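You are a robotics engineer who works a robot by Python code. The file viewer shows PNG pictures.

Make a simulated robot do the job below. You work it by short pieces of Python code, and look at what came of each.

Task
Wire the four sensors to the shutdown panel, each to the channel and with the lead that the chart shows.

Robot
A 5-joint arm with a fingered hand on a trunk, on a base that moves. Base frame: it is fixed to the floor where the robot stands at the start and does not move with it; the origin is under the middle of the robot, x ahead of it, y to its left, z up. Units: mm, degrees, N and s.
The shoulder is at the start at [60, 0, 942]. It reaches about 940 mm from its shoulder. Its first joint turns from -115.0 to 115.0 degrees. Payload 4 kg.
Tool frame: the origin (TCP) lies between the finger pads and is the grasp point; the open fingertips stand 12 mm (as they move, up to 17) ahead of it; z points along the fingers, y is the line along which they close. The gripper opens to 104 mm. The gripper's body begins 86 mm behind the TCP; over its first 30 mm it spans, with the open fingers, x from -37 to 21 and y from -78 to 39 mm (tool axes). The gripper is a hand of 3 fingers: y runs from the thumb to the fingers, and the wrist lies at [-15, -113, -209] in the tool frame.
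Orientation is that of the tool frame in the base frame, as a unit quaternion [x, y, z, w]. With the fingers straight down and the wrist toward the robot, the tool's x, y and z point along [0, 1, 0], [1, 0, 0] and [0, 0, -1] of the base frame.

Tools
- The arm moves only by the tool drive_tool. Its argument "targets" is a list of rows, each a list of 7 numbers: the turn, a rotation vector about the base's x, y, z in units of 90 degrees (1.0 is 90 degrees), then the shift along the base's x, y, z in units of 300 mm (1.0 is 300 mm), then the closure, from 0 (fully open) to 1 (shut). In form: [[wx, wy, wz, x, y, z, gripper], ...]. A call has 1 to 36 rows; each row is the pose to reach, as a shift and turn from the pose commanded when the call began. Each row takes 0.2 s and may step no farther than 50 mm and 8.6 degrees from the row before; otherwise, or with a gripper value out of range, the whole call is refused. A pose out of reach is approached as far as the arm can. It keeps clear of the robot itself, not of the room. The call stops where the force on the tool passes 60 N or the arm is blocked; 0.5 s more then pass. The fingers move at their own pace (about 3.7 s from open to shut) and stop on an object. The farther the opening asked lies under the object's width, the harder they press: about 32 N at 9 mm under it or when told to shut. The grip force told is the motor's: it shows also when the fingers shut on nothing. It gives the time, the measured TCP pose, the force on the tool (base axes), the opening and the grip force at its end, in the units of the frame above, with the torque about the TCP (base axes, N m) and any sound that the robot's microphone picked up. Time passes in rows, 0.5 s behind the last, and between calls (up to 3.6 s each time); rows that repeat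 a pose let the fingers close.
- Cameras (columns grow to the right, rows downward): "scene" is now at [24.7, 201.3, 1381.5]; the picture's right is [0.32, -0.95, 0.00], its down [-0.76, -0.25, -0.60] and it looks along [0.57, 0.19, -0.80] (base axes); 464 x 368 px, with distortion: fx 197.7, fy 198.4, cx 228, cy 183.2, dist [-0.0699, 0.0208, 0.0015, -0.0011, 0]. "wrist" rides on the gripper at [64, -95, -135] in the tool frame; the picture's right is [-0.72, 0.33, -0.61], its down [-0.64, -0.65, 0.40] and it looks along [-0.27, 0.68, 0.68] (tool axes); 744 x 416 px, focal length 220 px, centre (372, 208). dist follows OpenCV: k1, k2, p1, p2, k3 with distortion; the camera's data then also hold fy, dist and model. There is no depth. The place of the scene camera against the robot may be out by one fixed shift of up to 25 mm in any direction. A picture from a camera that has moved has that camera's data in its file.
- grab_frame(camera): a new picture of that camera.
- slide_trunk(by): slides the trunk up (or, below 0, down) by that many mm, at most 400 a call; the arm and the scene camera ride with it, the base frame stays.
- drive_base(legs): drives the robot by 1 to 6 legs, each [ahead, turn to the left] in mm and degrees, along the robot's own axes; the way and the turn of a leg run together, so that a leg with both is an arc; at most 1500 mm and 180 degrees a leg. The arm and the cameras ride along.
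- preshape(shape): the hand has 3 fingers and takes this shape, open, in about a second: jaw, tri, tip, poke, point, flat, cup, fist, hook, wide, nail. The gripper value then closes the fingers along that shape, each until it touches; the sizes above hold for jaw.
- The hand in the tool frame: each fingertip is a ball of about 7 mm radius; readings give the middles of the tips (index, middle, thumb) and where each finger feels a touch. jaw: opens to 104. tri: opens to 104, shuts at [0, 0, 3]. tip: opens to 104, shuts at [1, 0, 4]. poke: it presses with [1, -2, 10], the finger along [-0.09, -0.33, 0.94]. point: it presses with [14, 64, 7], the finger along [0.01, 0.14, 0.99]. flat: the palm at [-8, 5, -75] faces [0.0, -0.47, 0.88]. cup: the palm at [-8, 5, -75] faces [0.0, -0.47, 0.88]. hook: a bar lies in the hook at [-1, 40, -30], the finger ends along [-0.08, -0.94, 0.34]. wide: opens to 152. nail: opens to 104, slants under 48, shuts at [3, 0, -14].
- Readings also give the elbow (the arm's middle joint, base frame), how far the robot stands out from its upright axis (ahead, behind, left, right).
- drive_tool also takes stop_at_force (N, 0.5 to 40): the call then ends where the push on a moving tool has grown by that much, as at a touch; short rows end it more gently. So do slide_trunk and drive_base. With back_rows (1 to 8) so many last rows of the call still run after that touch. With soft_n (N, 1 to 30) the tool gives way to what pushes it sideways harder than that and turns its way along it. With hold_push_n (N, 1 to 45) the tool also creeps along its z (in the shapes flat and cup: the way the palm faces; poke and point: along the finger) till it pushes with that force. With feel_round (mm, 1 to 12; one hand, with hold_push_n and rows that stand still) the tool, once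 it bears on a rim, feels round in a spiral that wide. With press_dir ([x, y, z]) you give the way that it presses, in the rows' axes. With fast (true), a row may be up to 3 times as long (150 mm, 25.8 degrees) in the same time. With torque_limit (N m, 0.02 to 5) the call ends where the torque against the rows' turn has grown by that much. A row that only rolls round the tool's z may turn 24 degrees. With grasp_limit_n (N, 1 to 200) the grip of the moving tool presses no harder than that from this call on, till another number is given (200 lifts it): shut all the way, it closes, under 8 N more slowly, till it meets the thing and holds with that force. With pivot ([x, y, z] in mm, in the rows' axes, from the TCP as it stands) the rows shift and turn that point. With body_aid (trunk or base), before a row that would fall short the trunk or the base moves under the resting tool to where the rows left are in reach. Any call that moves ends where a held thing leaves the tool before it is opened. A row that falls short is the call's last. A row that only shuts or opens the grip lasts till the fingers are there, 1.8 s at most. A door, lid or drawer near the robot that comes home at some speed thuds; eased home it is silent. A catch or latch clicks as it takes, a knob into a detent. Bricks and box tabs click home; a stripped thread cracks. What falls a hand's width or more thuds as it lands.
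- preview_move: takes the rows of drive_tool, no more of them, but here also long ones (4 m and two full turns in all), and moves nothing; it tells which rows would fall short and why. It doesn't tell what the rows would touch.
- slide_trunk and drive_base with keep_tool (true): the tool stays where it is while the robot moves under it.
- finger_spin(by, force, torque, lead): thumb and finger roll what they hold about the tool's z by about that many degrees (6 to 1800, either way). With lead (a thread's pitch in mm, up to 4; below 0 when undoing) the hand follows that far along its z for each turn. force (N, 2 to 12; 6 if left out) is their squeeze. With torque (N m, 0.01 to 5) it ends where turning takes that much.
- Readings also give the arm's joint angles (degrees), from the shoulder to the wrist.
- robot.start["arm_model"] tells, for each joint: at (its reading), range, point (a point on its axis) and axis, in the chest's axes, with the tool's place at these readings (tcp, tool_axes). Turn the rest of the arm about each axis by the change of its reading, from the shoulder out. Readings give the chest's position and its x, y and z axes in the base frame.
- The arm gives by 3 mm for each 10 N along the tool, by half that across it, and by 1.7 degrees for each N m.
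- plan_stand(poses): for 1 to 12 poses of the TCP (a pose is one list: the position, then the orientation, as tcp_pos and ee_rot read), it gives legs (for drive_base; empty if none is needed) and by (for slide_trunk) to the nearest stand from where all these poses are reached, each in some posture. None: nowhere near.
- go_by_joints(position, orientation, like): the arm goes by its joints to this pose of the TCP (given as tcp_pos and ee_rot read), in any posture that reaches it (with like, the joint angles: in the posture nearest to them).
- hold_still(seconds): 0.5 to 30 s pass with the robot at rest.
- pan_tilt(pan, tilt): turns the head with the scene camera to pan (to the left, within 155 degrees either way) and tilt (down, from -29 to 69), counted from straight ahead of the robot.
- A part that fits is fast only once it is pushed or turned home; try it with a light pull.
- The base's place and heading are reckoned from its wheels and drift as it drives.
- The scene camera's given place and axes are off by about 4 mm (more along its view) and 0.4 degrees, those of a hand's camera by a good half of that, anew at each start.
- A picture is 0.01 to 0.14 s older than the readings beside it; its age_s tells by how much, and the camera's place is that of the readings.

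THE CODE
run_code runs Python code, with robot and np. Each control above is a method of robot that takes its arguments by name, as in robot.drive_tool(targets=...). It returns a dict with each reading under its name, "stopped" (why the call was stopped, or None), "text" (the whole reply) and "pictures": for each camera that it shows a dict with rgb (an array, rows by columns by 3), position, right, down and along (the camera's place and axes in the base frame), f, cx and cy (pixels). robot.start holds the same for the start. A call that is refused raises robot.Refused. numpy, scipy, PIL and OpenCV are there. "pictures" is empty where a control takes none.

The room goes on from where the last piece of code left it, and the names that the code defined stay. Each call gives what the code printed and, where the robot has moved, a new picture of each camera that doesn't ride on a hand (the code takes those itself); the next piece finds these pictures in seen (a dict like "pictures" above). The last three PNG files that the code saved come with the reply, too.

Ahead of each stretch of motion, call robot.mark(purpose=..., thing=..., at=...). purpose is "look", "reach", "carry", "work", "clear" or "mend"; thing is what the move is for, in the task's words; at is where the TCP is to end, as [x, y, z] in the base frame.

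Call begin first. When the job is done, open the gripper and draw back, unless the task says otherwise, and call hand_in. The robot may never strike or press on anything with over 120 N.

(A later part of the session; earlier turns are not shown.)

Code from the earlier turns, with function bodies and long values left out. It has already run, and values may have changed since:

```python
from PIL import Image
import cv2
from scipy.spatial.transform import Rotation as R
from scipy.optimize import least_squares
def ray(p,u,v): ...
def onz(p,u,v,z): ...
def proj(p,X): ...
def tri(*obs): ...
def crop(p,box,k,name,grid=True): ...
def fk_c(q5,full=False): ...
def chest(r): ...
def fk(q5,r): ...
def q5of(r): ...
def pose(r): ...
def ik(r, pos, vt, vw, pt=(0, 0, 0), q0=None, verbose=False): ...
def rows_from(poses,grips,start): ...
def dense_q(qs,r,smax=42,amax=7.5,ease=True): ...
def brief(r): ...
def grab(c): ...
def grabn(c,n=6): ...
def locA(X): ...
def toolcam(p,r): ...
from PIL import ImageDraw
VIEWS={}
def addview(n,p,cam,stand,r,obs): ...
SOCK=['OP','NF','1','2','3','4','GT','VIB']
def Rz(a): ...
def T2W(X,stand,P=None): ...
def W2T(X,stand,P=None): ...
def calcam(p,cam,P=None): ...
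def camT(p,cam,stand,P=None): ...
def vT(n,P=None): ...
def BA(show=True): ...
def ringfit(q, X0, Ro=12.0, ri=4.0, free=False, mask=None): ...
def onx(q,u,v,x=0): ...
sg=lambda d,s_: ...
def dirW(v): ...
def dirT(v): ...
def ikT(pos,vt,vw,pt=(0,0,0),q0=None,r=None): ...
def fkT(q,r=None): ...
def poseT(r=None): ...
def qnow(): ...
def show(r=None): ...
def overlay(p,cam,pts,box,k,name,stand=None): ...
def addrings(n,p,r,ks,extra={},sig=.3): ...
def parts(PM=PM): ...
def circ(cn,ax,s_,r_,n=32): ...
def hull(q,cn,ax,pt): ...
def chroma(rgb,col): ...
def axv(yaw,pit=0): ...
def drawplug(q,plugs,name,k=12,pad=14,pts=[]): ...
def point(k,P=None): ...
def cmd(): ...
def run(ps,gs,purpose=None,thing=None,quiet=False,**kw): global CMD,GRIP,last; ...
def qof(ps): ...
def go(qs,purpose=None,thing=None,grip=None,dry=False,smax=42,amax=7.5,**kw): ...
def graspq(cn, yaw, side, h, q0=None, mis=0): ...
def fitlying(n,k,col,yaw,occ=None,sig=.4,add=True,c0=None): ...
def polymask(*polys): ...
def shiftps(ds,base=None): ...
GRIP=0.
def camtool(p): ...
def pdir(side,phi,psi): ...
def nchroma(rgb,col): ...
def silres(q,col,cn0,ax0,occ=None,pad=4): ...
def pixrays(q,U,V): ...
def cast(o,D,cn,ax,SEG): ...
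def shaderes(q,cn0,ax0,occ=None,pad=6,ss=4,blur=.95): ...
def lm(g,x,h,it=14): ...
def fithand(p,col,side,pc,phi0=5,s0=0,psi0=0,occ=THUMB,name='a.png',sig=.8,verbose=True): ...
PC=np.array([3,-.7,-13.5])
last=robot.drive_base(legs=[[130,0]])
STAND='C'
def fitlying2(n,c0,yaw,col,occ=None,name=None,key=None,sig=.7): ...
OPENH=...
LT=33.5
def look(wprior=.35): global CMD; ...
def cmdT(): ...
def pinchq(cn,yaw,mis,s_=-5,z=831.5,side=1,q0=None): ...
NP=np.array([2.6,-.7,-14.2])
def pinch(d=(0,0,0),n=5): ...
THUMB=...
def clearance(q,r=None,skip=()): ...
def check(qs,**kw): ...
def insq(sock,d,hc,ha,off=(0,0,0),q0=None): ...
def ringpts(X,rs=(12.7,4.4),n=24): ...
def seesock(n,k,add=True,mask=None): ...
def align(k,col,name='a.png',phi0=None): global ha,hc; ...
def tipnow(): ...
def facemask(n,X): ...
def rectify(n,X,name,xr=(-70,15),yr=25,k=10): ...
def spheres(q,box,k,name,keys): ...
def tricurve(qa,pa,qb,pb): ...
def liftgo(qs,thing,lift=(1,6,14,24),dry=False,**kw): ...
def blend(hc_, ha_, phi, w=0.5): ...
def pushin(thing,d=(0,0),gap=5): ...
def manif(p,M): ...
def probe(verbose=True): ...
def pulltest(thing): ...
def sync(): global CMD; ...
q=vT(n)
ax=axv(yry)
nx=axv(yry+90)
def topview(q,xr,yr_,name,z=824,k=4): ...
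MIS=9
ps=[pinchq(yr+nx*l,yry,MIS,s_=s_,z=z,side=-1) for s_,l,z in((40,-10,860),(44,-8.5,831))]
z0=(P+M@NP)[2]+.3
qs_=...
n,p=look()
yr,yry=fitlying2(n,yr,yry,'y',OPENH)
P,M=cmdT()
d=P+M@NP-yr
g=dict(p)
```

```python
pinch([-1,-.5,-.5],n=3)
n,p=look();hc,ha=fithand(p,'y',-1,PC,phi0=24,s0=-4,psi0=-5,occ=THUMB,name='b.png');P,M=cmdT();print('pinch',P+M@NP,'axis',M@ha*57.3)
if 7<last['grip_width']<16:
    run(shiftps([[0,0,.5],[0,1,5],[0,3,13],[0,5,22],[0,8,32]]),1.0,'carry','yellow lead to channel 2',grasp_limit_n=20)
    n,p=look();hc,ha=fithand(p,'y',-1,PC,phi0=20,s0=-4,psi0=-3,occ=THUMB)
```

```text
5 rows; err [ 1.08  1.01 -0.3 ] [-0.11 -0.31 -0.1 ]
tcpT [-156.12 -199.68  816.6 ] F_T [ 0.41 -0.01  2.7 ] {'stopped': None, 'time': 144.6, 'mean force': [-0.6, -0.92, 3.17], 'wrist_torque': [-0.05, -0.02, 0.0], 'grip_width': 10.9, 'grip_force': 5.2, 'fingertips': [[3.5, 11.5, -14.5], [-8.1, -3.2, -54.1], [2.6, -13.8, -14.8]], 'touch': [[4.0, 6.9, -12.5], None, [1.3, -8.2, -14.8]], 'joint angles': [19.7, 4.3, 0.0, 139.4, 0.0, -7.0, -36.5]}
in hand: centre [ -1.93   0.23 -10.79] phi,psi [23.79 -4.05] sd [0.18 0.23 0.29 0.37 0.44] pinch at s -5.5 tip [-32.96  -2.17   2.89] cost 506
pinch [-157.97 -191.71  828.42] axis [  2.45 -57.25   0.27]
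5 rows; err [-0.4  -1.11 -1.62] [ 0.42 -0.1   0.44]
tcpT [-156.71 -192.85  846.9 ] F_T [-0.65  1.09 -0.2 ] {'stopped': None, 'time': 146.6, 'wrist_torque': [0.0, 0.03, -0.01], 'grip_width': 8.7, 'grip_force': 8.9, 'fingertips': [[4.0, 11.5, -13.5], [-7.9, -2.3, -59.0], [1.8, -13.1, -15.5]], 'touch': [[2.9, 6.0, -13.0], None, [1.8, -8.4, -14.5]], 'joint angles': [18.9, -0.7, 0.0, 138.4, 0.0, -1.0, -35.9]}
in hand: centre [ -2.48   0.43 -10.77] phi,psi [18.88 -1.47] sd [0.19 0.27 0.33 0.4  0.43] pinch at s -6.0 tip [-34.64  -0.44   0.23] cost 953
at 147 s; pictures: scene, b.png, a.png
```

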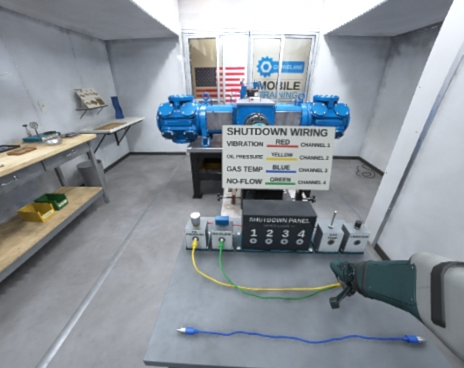

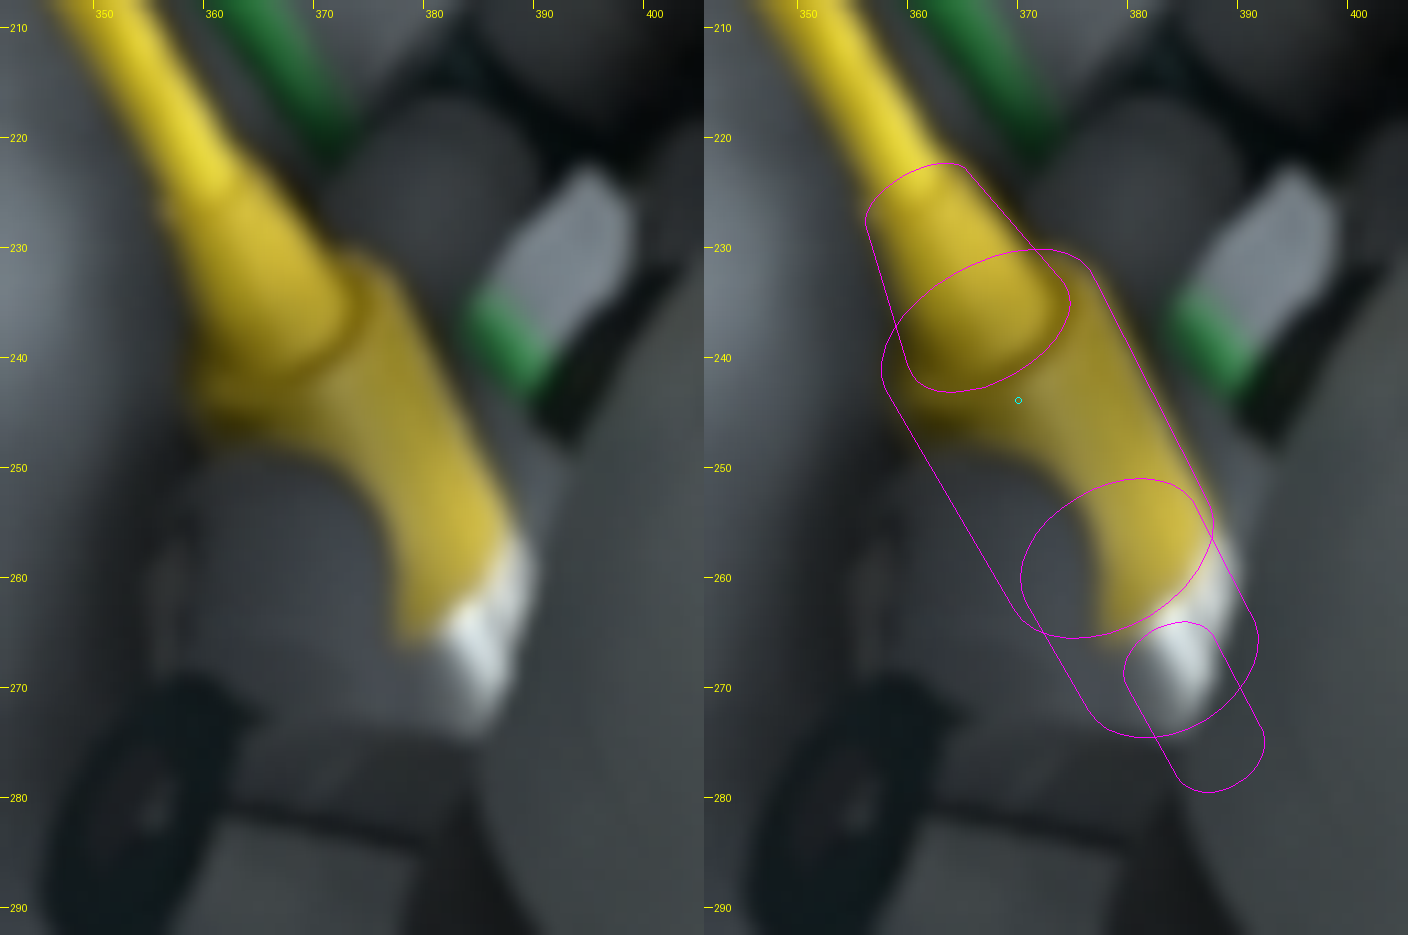

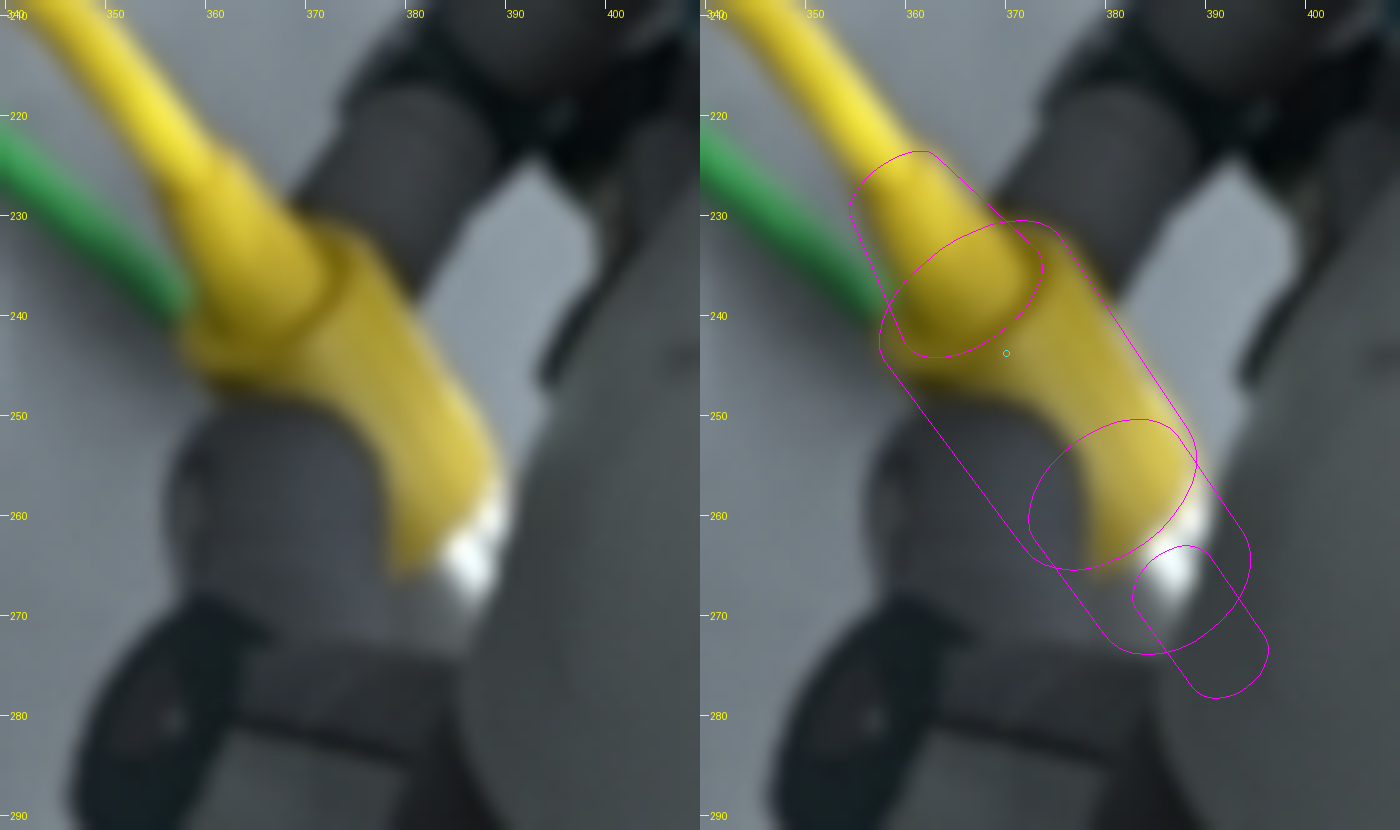

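```python
QN=[0,20,100,45,-95]
print('home',clearance(insq('2',-11.5,hc,ha,q0=QN)))
sync()
q1=insq('2',20,hc,ha,q0=QN);q0_=qof(cmd());qb=(q0_+q1)/2;pm,Mm_=fkT(qb);qb=ikT([-120,-75,885],ha,Mm_@ha,pt=PC,q0=qb)
cl=min(clearance(x)[0] for x in dense_q([q0_,qb,q1],last));print(cl,q1)
if cl[0]>15:
    go([qb,q1],'carry','yellow lead to channel 2',smax=32)
    n,p=look();hc,ha=fithand(p,'y',-1,PC,phi0=19,s0=-6,psi0=-2,occ=THUMB)
    overlay(p,'wrist',[point(k) for k in SOCK],(0,0,744,416),2,'b.png')
    S=grabn('scene');crop(S,(140,190,464,368),4,'c.png')
```

```text
home [(np.float64(13.5), 'panel', 'mpip'), (np.float64(41.8), 'table', 'idip'), (np.float64(58.1), 'sNF', 'palm00')]
edges [-2.78125, 3.09375] centre 0.15625 cmd-measured (T) [array([0.05, 1.23, 0.15]), array([1.06, 1.52, 0.53]), array([0.58, 1.68, 0.08])]
(np.float64(31.4), 'table', 'itip') [-12.04  17.75 103.    44.97 -92.53]
14 rows; err [0.43 2.75 1.54] [-0.   -0.2   0.03]
tcpT [-51.92  24.87 873.4 ] F_T [-0.32 -0.89 -1.1 ] {'stopped': None, 'time': 149.9, 'wrist_torque': [0.0, -0.01, 0.0], 'grip_width': 8.3, 'grip_force': 8.9, 'fingertips': [[6.4, 11.0, -12.2], [-7.9, -2.3, -59.0], [0.7, -12.9, -16.0]], 'touch': [[4.5, 6.0, -13.1], None, [2.1, -7.9, -15.0]], 'joint angles': [-12.0, 17.7, 0.0, 103.1, 0.0, 44.7, -92.5]}
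in hand: centre [ -2.43   0.24 -11.08] phi,psi [16.48 -1.05] sd [0.19 0.25 0.32 0.49 0.5 ] pinch at s -5.9 tip [-35.02  -0.38  -1.44] cost 289
at 150 s; pictures: scene, a.png, b.png, c.png
```

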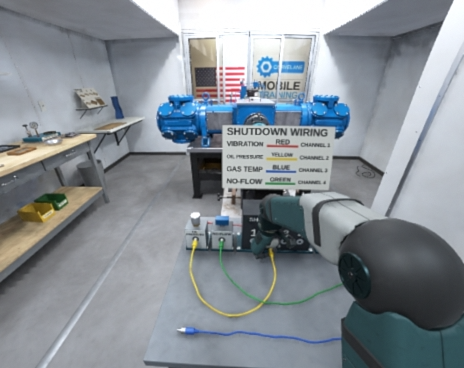

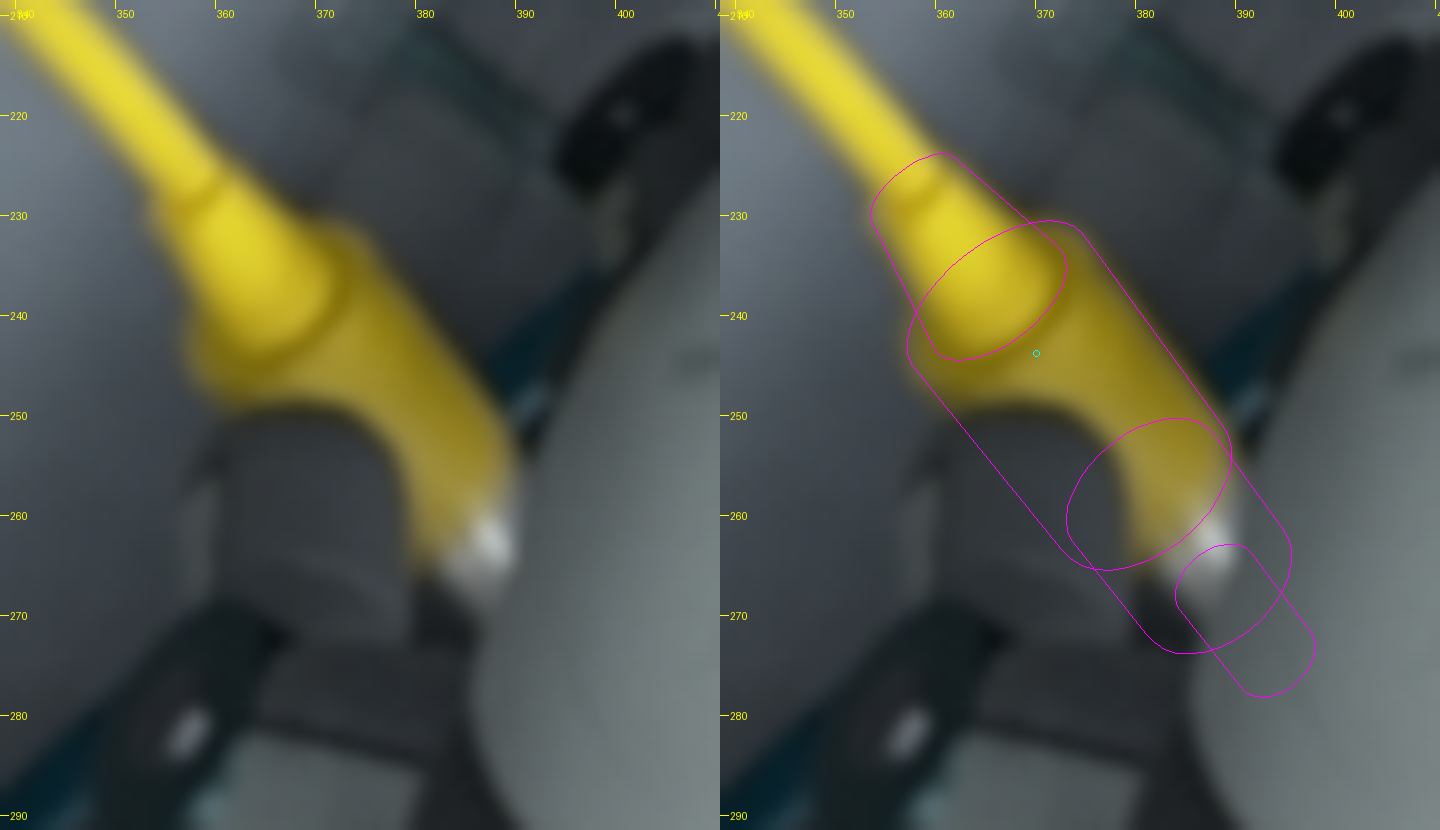

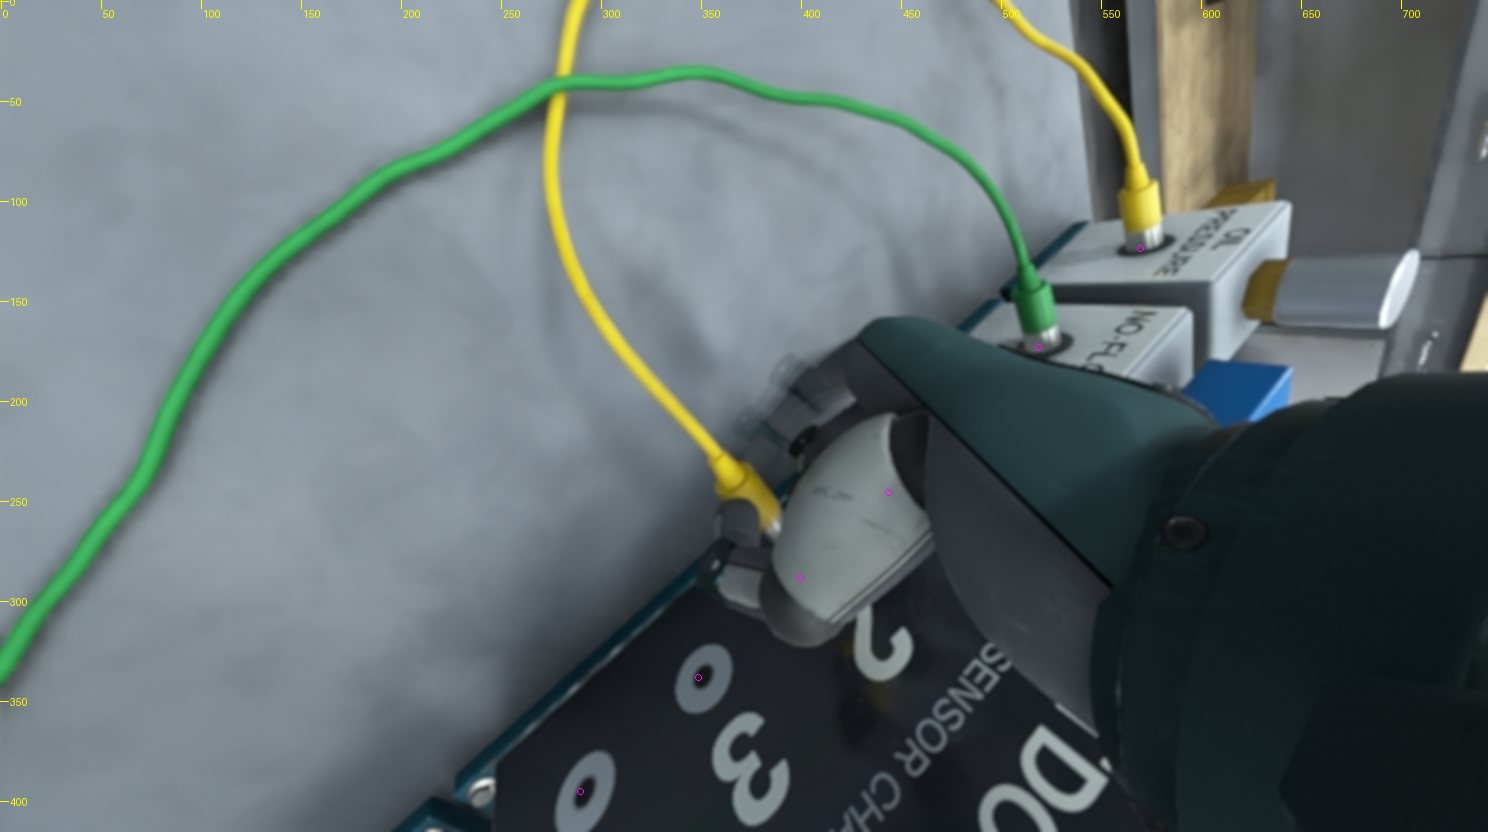

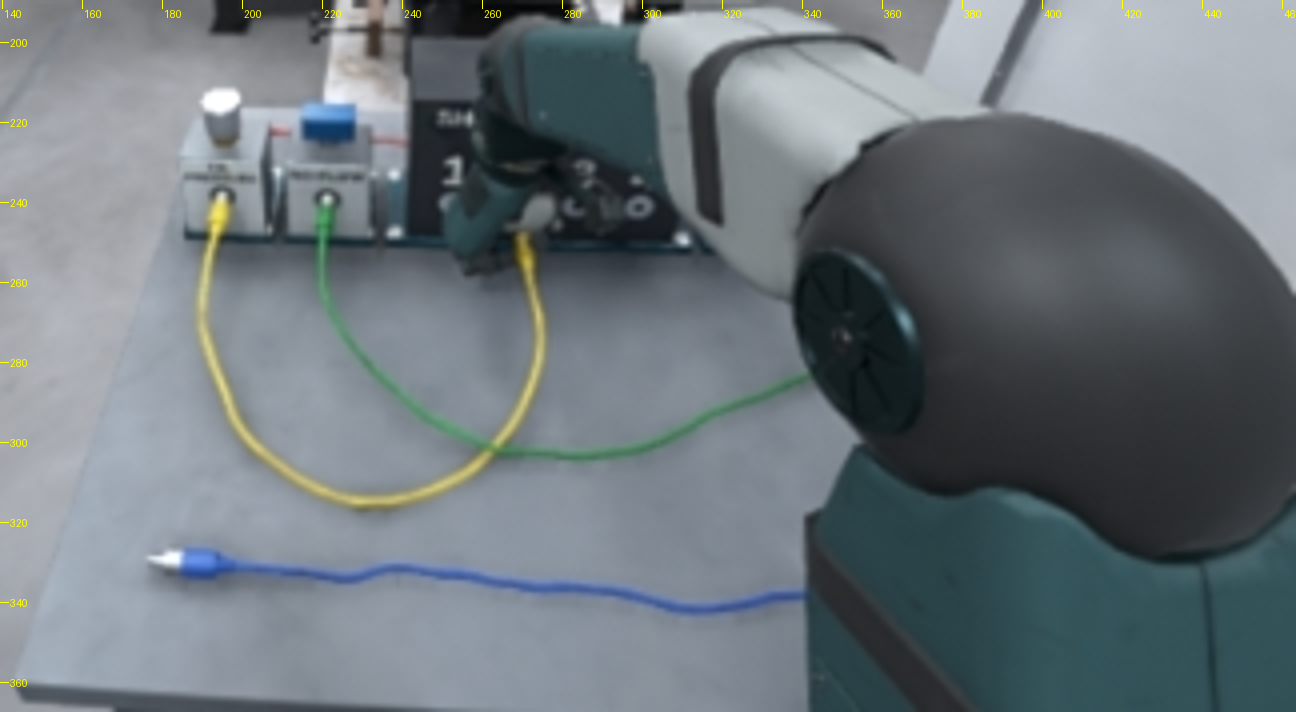

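```python
def locate(n,ks,target):
    q=vT(n);obs={}
    for k in ks:
        seesock(n,k);obs[k]=np.array(VIEWS[n]['obs'][k][:2])
    o=least_squares(lambda d:np.r_[np.concatenate([(proj(q,point(k)+d)[0]-obs[k])/.4 for k in ks]),d/[1.8,2,1.1]],[0,0,0.])
    print('offset',o.x,'res',o.fun[:-3]*.4);return point(target)+o.x
a=robot.grab_frame(camera='wrist');print(a['text'],a['taken'])
n,p=look();hc,ha=fithand(p,'y',-1,PC,phi0=17,s0=-6,psi0=-1,occ=THUMB)
X=locate(n,['3','4'],'2');P,M=cmdT();print('tip-sock',P+M@(hc+LT*ha)-X,'axis',M@ha*57.3)
ims=[grab('wrist')['rgb'][160:330,330:450] for _ in range(3)]
Image.fromarray((255*(np.concatenate(ims,1)/255.)**.6).astype(np.uint8)).resize((1440,680),Image.BICUBIC).save('b.png')
drawplug(camT(S,'scene',STAND),[(P+M@hc,M@ha)],'c.png',k=18,pts=[point('2')])
```

```text
taken 
in hand: centre [ -2.97   0.31 -10.99] phi,psi [15.17 -3.13] sd [0.18 0.23 0.29 0.5  0.5 ] pinch at s -6.4 tip [-35.74  -1.55  -2.1 ] cost 314
socket 3 seen at [  1.78 -27.25 880.96] model [  0.   -28.95 880.48] rms 4.3
socket 4 seen at [  2.01 -86.17 881.04] model [  0.   -86.84 880.48] rms 5.6
offset [0.55 1.69 1.66] res [-0.24  0.36  0.1  -0.36]
tip-sock [-19.66   1.08   2.52] axis [57.14  0.81  4.18]
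at 150 s; pictures: a.png, b.png, c.png
```

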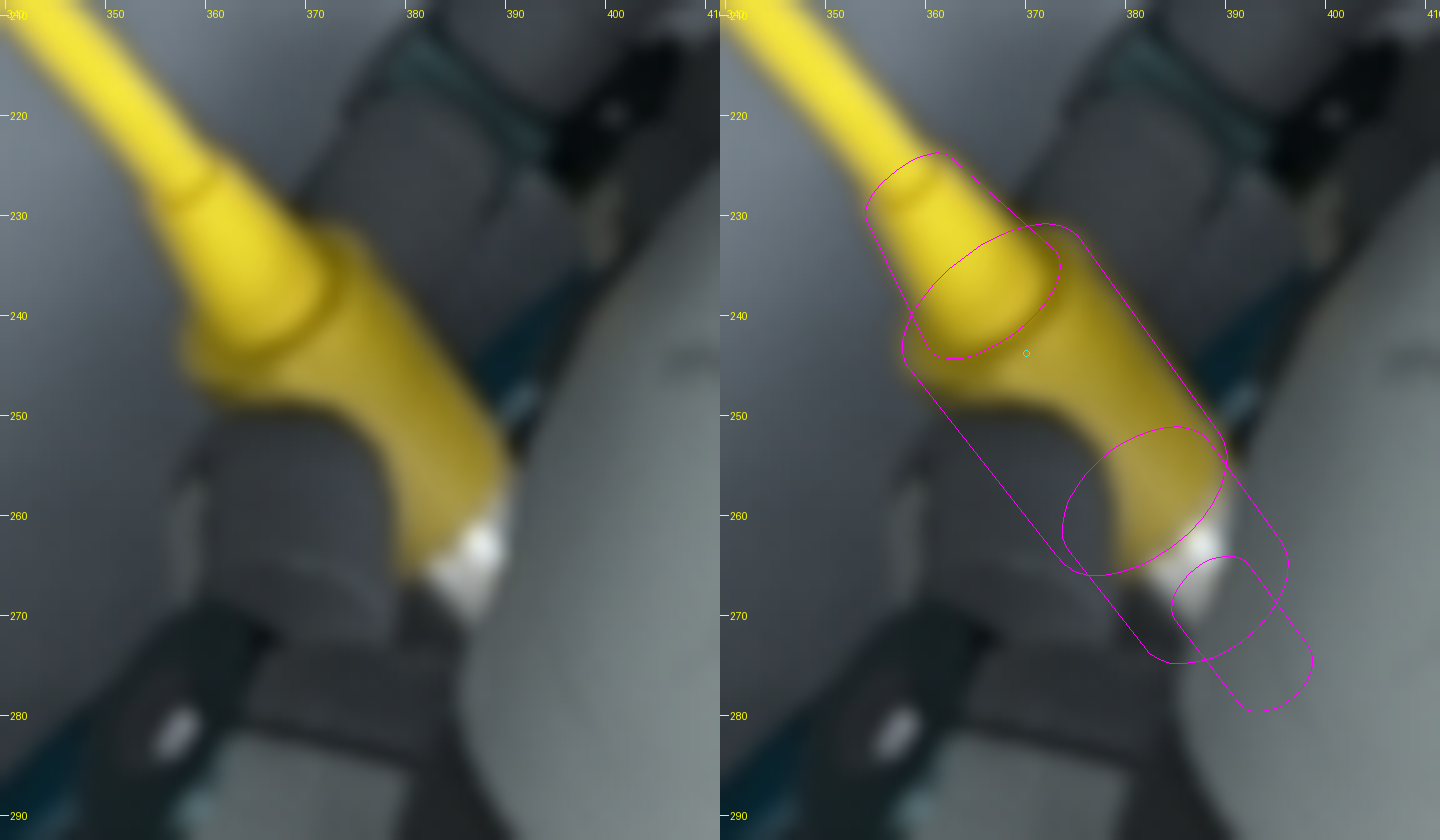

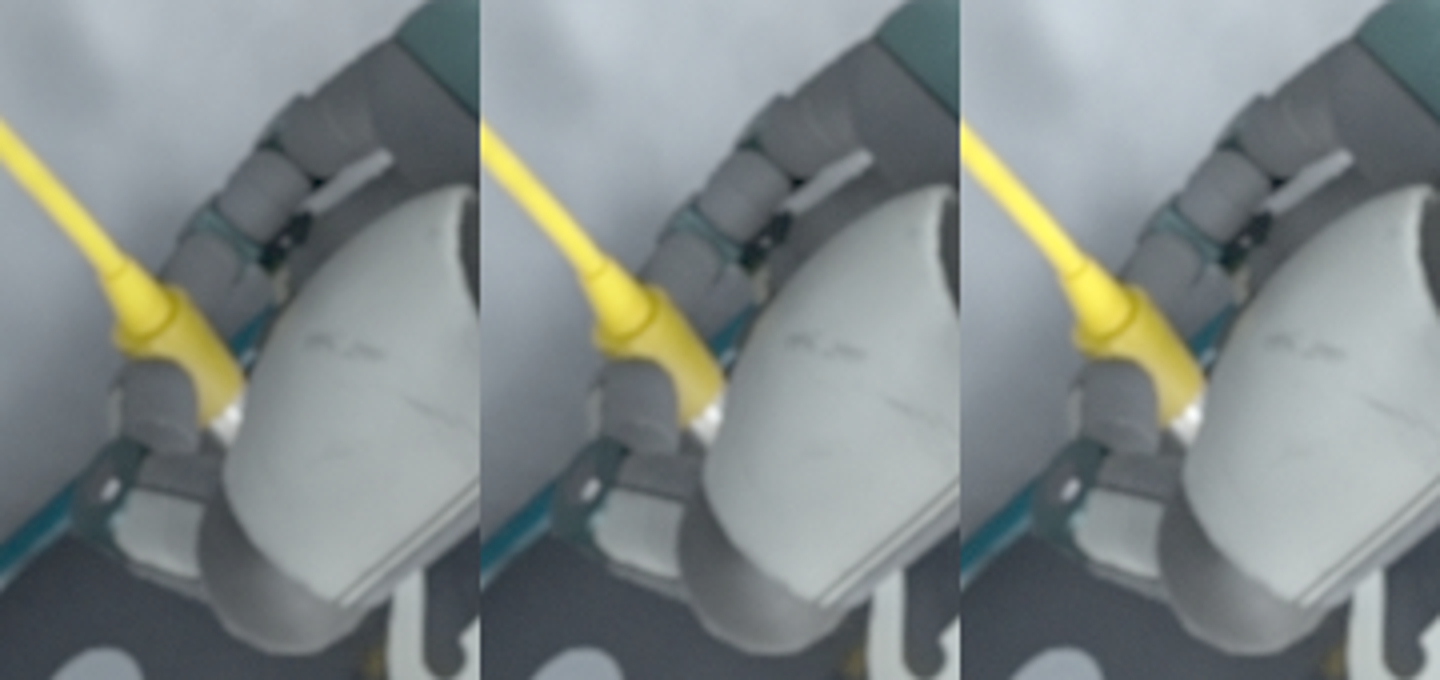

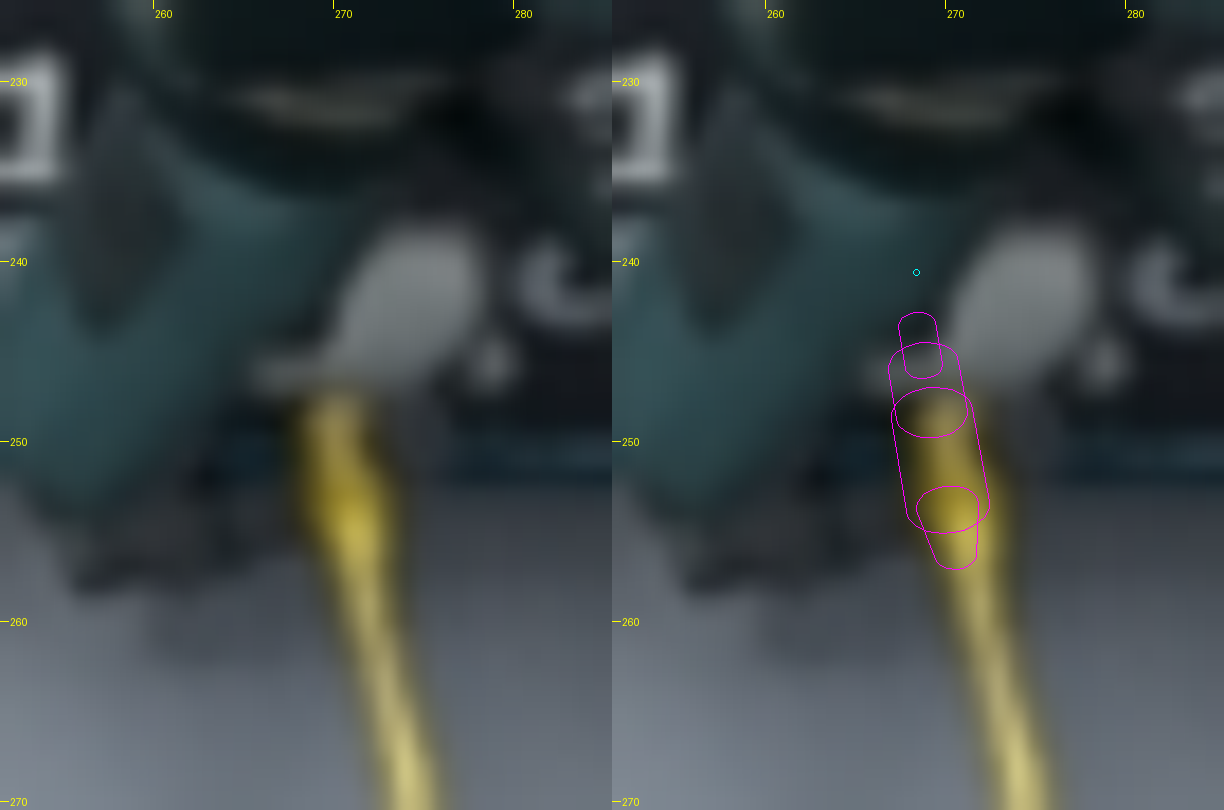

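```python
hc,ha=blend(hc,ha,16.8,.5);hc0,ha0=hc,ha
print('home',clearance(insq('2',-11.5,hc,ha,q0=QN)))
q1=ikT(X+[-3,0,0],ha,[1,0,0],pt=hc+LT*ha,q0=q5of(last))
go([q1],smax=12)
n,p=look();hc,ha=fithand(p,'y',-1,PC,phi0=16,s0=-6,psi0=-2,occ=THUMB)
hc,ha=blend(hc,ha,16,.6)
X=locate(n,['3'],'2');P,M=cmdT();print('tip-sock',P+M@(hc+LT*ha)-X,P+M@(hc0+LT*ha0)-X,'axis',M@ha*57.3)
overlay(p,'wrist',[point(k)+X-point('2') for k in SOCK],(200,100,600,416),3,'b.png')
```

```text
blend phi,psi 16.0 -2.3 tip moved 1.1
home [(np.float64(12.4), 'panel', 'wr2_7'), (np.float64(41.9), 'table', 'idip'), (np.float64(56.8), 'sNF', 'palm00')]
2 rows; err [-1.24 -2.76 -0.49] [-0.16  0.2   0.04]
tcpT [-37.71  20.85 872.8 ] F_T [ 0.42 -0.52 -0.3 ] {'stopped': None, 'time': 150.9, 'wrist_torque': [-0.01, -0.02, -0.03], 'grip_width': 8.0, 'grip_force': 9.2, 'fingertips': [[3.0, 10.7, -13.3], [-7.9, -2.3, -59.0], [2.1, -12.3, -15.8]], 'touch': [[2.6, 5.9, -12.7], None, [3.1, -7.2, -13.5]], 'joint angles': [-11.5, 21.8, 0.0, 96.8, 0.0, 50.2, -92.1]}
in hand: centre [ -3.16   0.22 -10.44] phi,psi [16.99 -2.89] sd [0.16 0.22 0.27 0.53 0.57] pinch at s -6.7 tip [-35.64  -1.49  -0.52] cost 342
blend phi,psi 16.4 -3.5 tip moved -0.8
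socket 3 seen at [  2.28 -28.37 881.09] model [  0.   -28.95 880.48] rms 4.0
offset [2.1  0.59 0.69] res [-0.09 -0.06]
tip-sock [-6.   -2.42  0.93] [-5.11 -1.38  0.84] axis [57.29 -1.13  0.22]
at 151 s; pictures: scene, a.png, b.png
```

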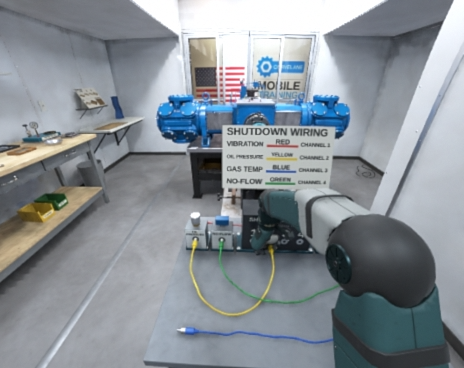

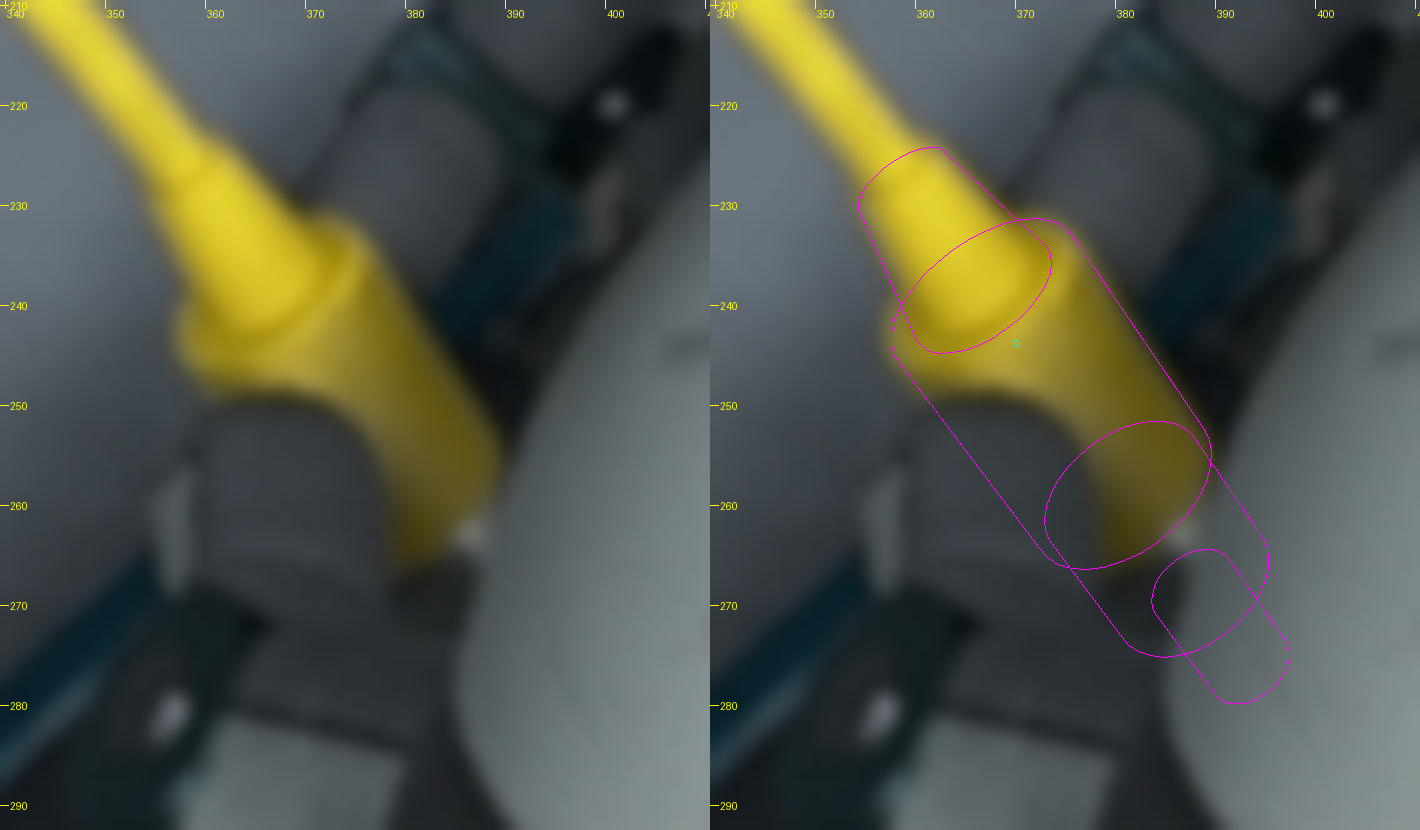

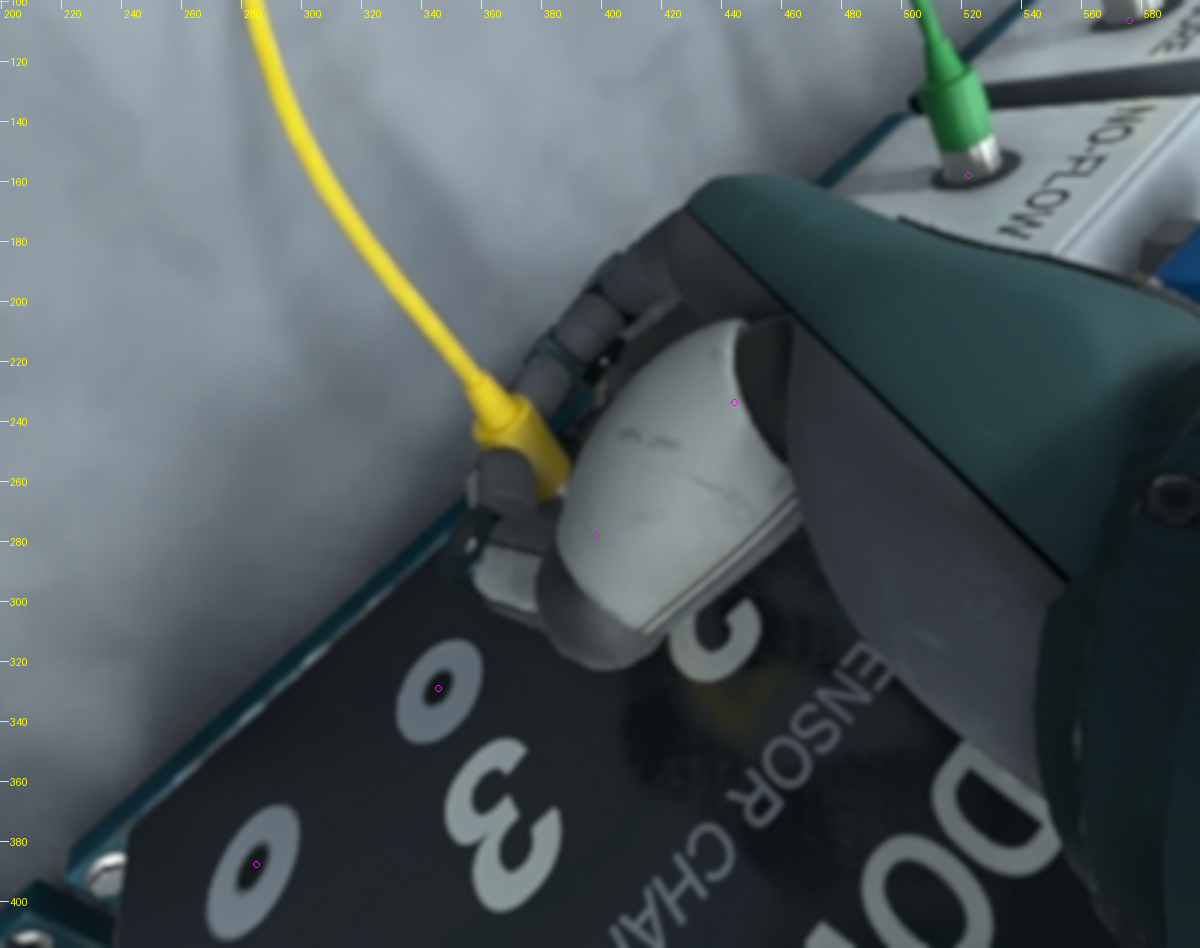

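```python
def locate(n,ks,target,manual={}):
    q=vT(n);obs={}
    for k in ks:
        seesock(n,k);obs[k]=(*VIEWS[n]['obs'][k][:2],.4)
    obs.update(manual);T0=point(target)
    def f(d):
        Rm=R.from_rotvec(np.radians(d[3:])).as_matrix()
        return np.r_[np.concatenate([(proj(q,T0+Rm@(point(k)-T0)+d[:3])[0]-np.array(o[:2]))/o[2] for k,o in obs.items()]),d/[1.8,2,1.2,.25,.25,.25]]
    o=least_squares(f,np.zeros(6));print('offset',o.x,'sd',np.sqrt(np.diag(np.linalg.inv(o.jac.T@o.jac)))[:3],'res',o.fun[:-6]);return T0+o.x[:3]
X=locate(n,['3','4'],'2',{'NF':(524.7,156,.6)});P,M=cmdT();print('tip-sock',P+M@(hc+LT*ha)-X,P+M@(hc0+LT*ha0)-X)
crop(p,(495,125,555,175),14,'a.png')
```

```text
socket 3 seen at [  2.28 -28.37 881.09] model [  0.   -28.95 880.48] rms 4.0
socket 4 seen at [  2.28 -87.18 881.21] model [  0.   -86.84 880.48] rms 5.4
offset [0.31 1.04 2.67 0.03 0.   0.07] sd [0.41 0.31 0.38] res [-0.19  0.19  0.13 -0.38 -0.52  0.26]
tip-sock [-4.22 -2.86 -1.05] [-3.32 -1.83 -1.14]
at 151 s; pictures: a.png
```

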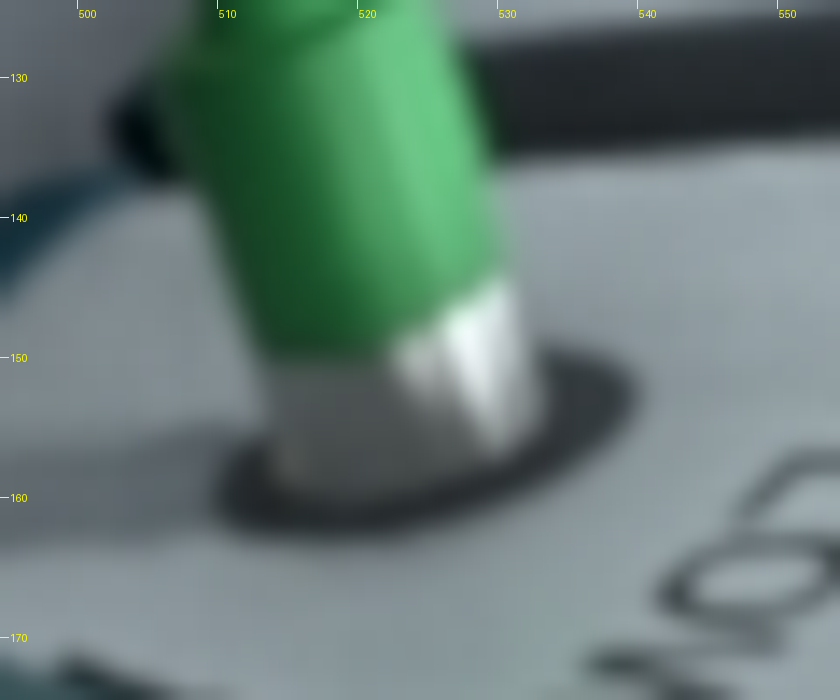

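```python
def shiftq(d):
    P,M=cmdT();return ikT(P+M@(hc+LT*ha)+np.array(d),ha,M@ha,pt=hc+LT*ha,q0=q5of(last))
run([fk(shiftq([1.5,2.3,.2]),last)],1.0)
n,p=look();hc,ha=fithand(p,'y',-1,PC,phi0=16,s0=-6,psi0=-3,occ=THUMB)
hc,ha=blend(hc,ha,16.2,.6)
X=locate(n,['3','4'],'2');P,M=cmdT();print('tip-sock',P+M@(hc+LT*ha)-X,'tip',P+M@(hc+LT*ha),'axis',M@ha*57.3)
```

```text
1 rows; err [0.96 0.9  0.15] [ 0.   -0.09  0.27]
tcpT [-34.59  24.31 873.6 ] F_T [-0.65 -0.76 -0.9 ] {'stopped': None, 'time': 151.6, 'wrist_torque': [-0.04, 0.01, -0.01], 'grip_width': 8.0, 'grip_force': 8.5, 'fingertips': [[3.0, 10.7, -13.3], [-7.9, -2.3, -59.0], [2.1, -12.3, -15.8]], 'touch': [[2.7, 6.2, -12.8], None, [2.1, -8.0, -14.2]], 'joint angles': [-11.8, 22.2, 0.0, 96.2, 0.0, 50.4, -91.8]}
in hand: centre [ -2.68  -0.45 -11.11] phi,psi [16.78 -4.02] sd [0.15 0.23 0.28 0.51 0.54] pinch at s -6.1 tip [-35.15  -2.83  -1.32] cost 338
blend phi,psi 16.4 -4.4 tip moved -0.5
socket 3 seen at [  2.   -28.64 881.02] model [  0.   -28.95 880.48] rms 4.1
socket 4 seen at [  2.06 -87.32 881.17] model [  0.   -86.84 880.48] rms 6.1
offset [ 0.9   0.45  1.52 -0.16 -0.    0.02] sd [0.74 0.4  0.76] res [-0.49  0.39  0.26 -0.46]
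tip-sock [-2.96 -0.62  1.29] tip [ -2.05  28.77 883.29] axis [57.27 -1.76  0.79]
at 152 s; pictures: scene, a.png
```

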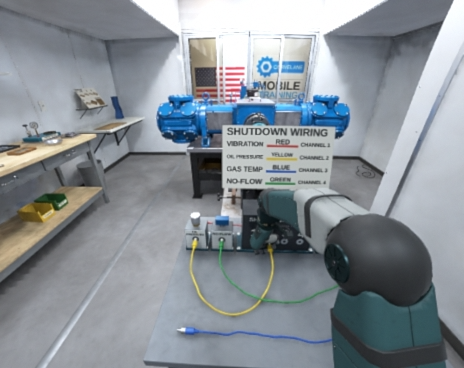

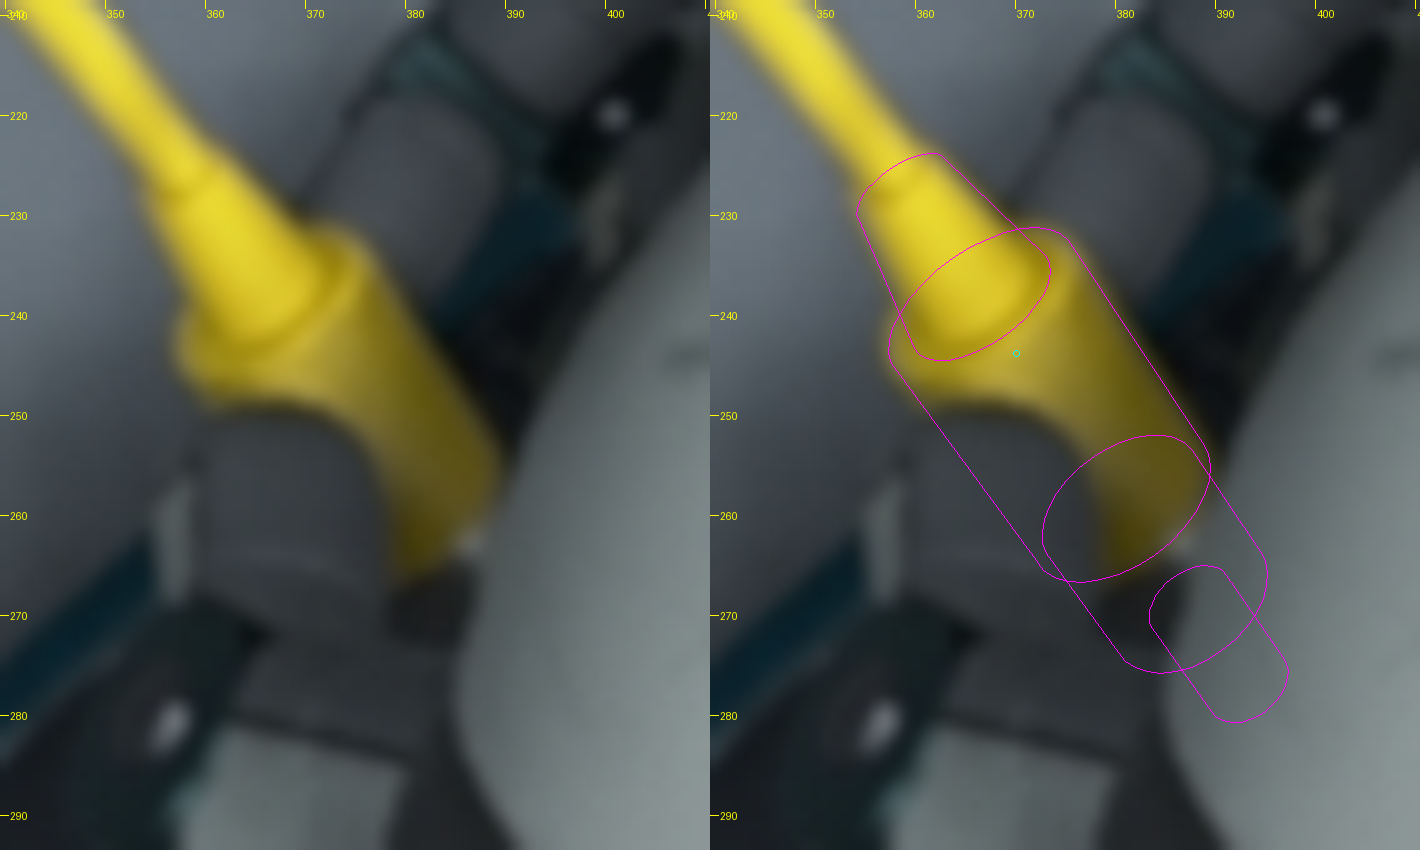

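```python
def push1(thing,d=(0,0),gap=3,F=6):
    ps=[fk(shiftq([x,d[0],d[1]]),last) for x in np.arange(max(gap-1.5,1.5),gap+9,1.5)]
    run(ps,1.0,'work',thing,stop_at_force=F,grasp_limit_n=200)
    t=tipnow()-X;print('tip',t);return t,dirT(last['ft_force'])
t,F=push1('yellow plug into channel 2',(.3,-.6))
n,p=look();hc1,ha1=fithand(p,'y',-1,PC,phi0=16,s0=-6,psi0=-3,occ=THUMB)
X1=locate(n,['3','4'],'2');P,M=cmdT();print('tip-sock',P+M@(hc1+LT*ha1)-X1,'axis',M@ha1*57.3)
```

```text
7 rows; err [-1.83  0.68 -0.74] [ 0.02  0.23 -0.1 ]
tcpT [-26.09  24.34 872.  ] F_T [-3.46 -0.56 -0.7 ] {'stopped': None, 'time': 153.3, 'wrist_torque': [-0.05, 0.02, -0.02], 'grip_width': 8.0, 'grip_force': 32.0, 'fingertips': [[3.6, 10.3, -13.4], [-7.9, -2.3, -59.0], [1.9, -13.0, -16.1]], 'touch': [[3.6, 6.1, -12.3], None, [1.6, -8.7, -14.4]], 'joint angles': [-11.6, 23.6, 0.0, 94.1, 0.0, 51.0, -92.1]}
tip [ 5.77  0.29 -0.17]
in hand: centre [ -2.45   0.59 -11.64] phi,psi [16.72 -1.97] sd [0.16 0.24 0.28 0.51 0.52] pinch at s -5.7 tip [-34.99  -0.58  -1.86] cost 399
socket 3 seen at [  2.87 -28.23 881.18] model [  0.   -28.95 880.48] rms 4.3
socket 4 seen at [  2.88 -86.85 881.25] model [  0.   -86.84 880.48] rms 5.9
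offset [ 1.84  0.87  1.61 -0.14 -0.    0.03] sd [0.7  0.39 0.76] res [-0.55  0.19  0.25 -0.32]
tip-sock [ 5.6   1.75 -1.1 ] axis [57.29 -0.08 -0.96]
at 153 s; pictures: scene, a.png
```

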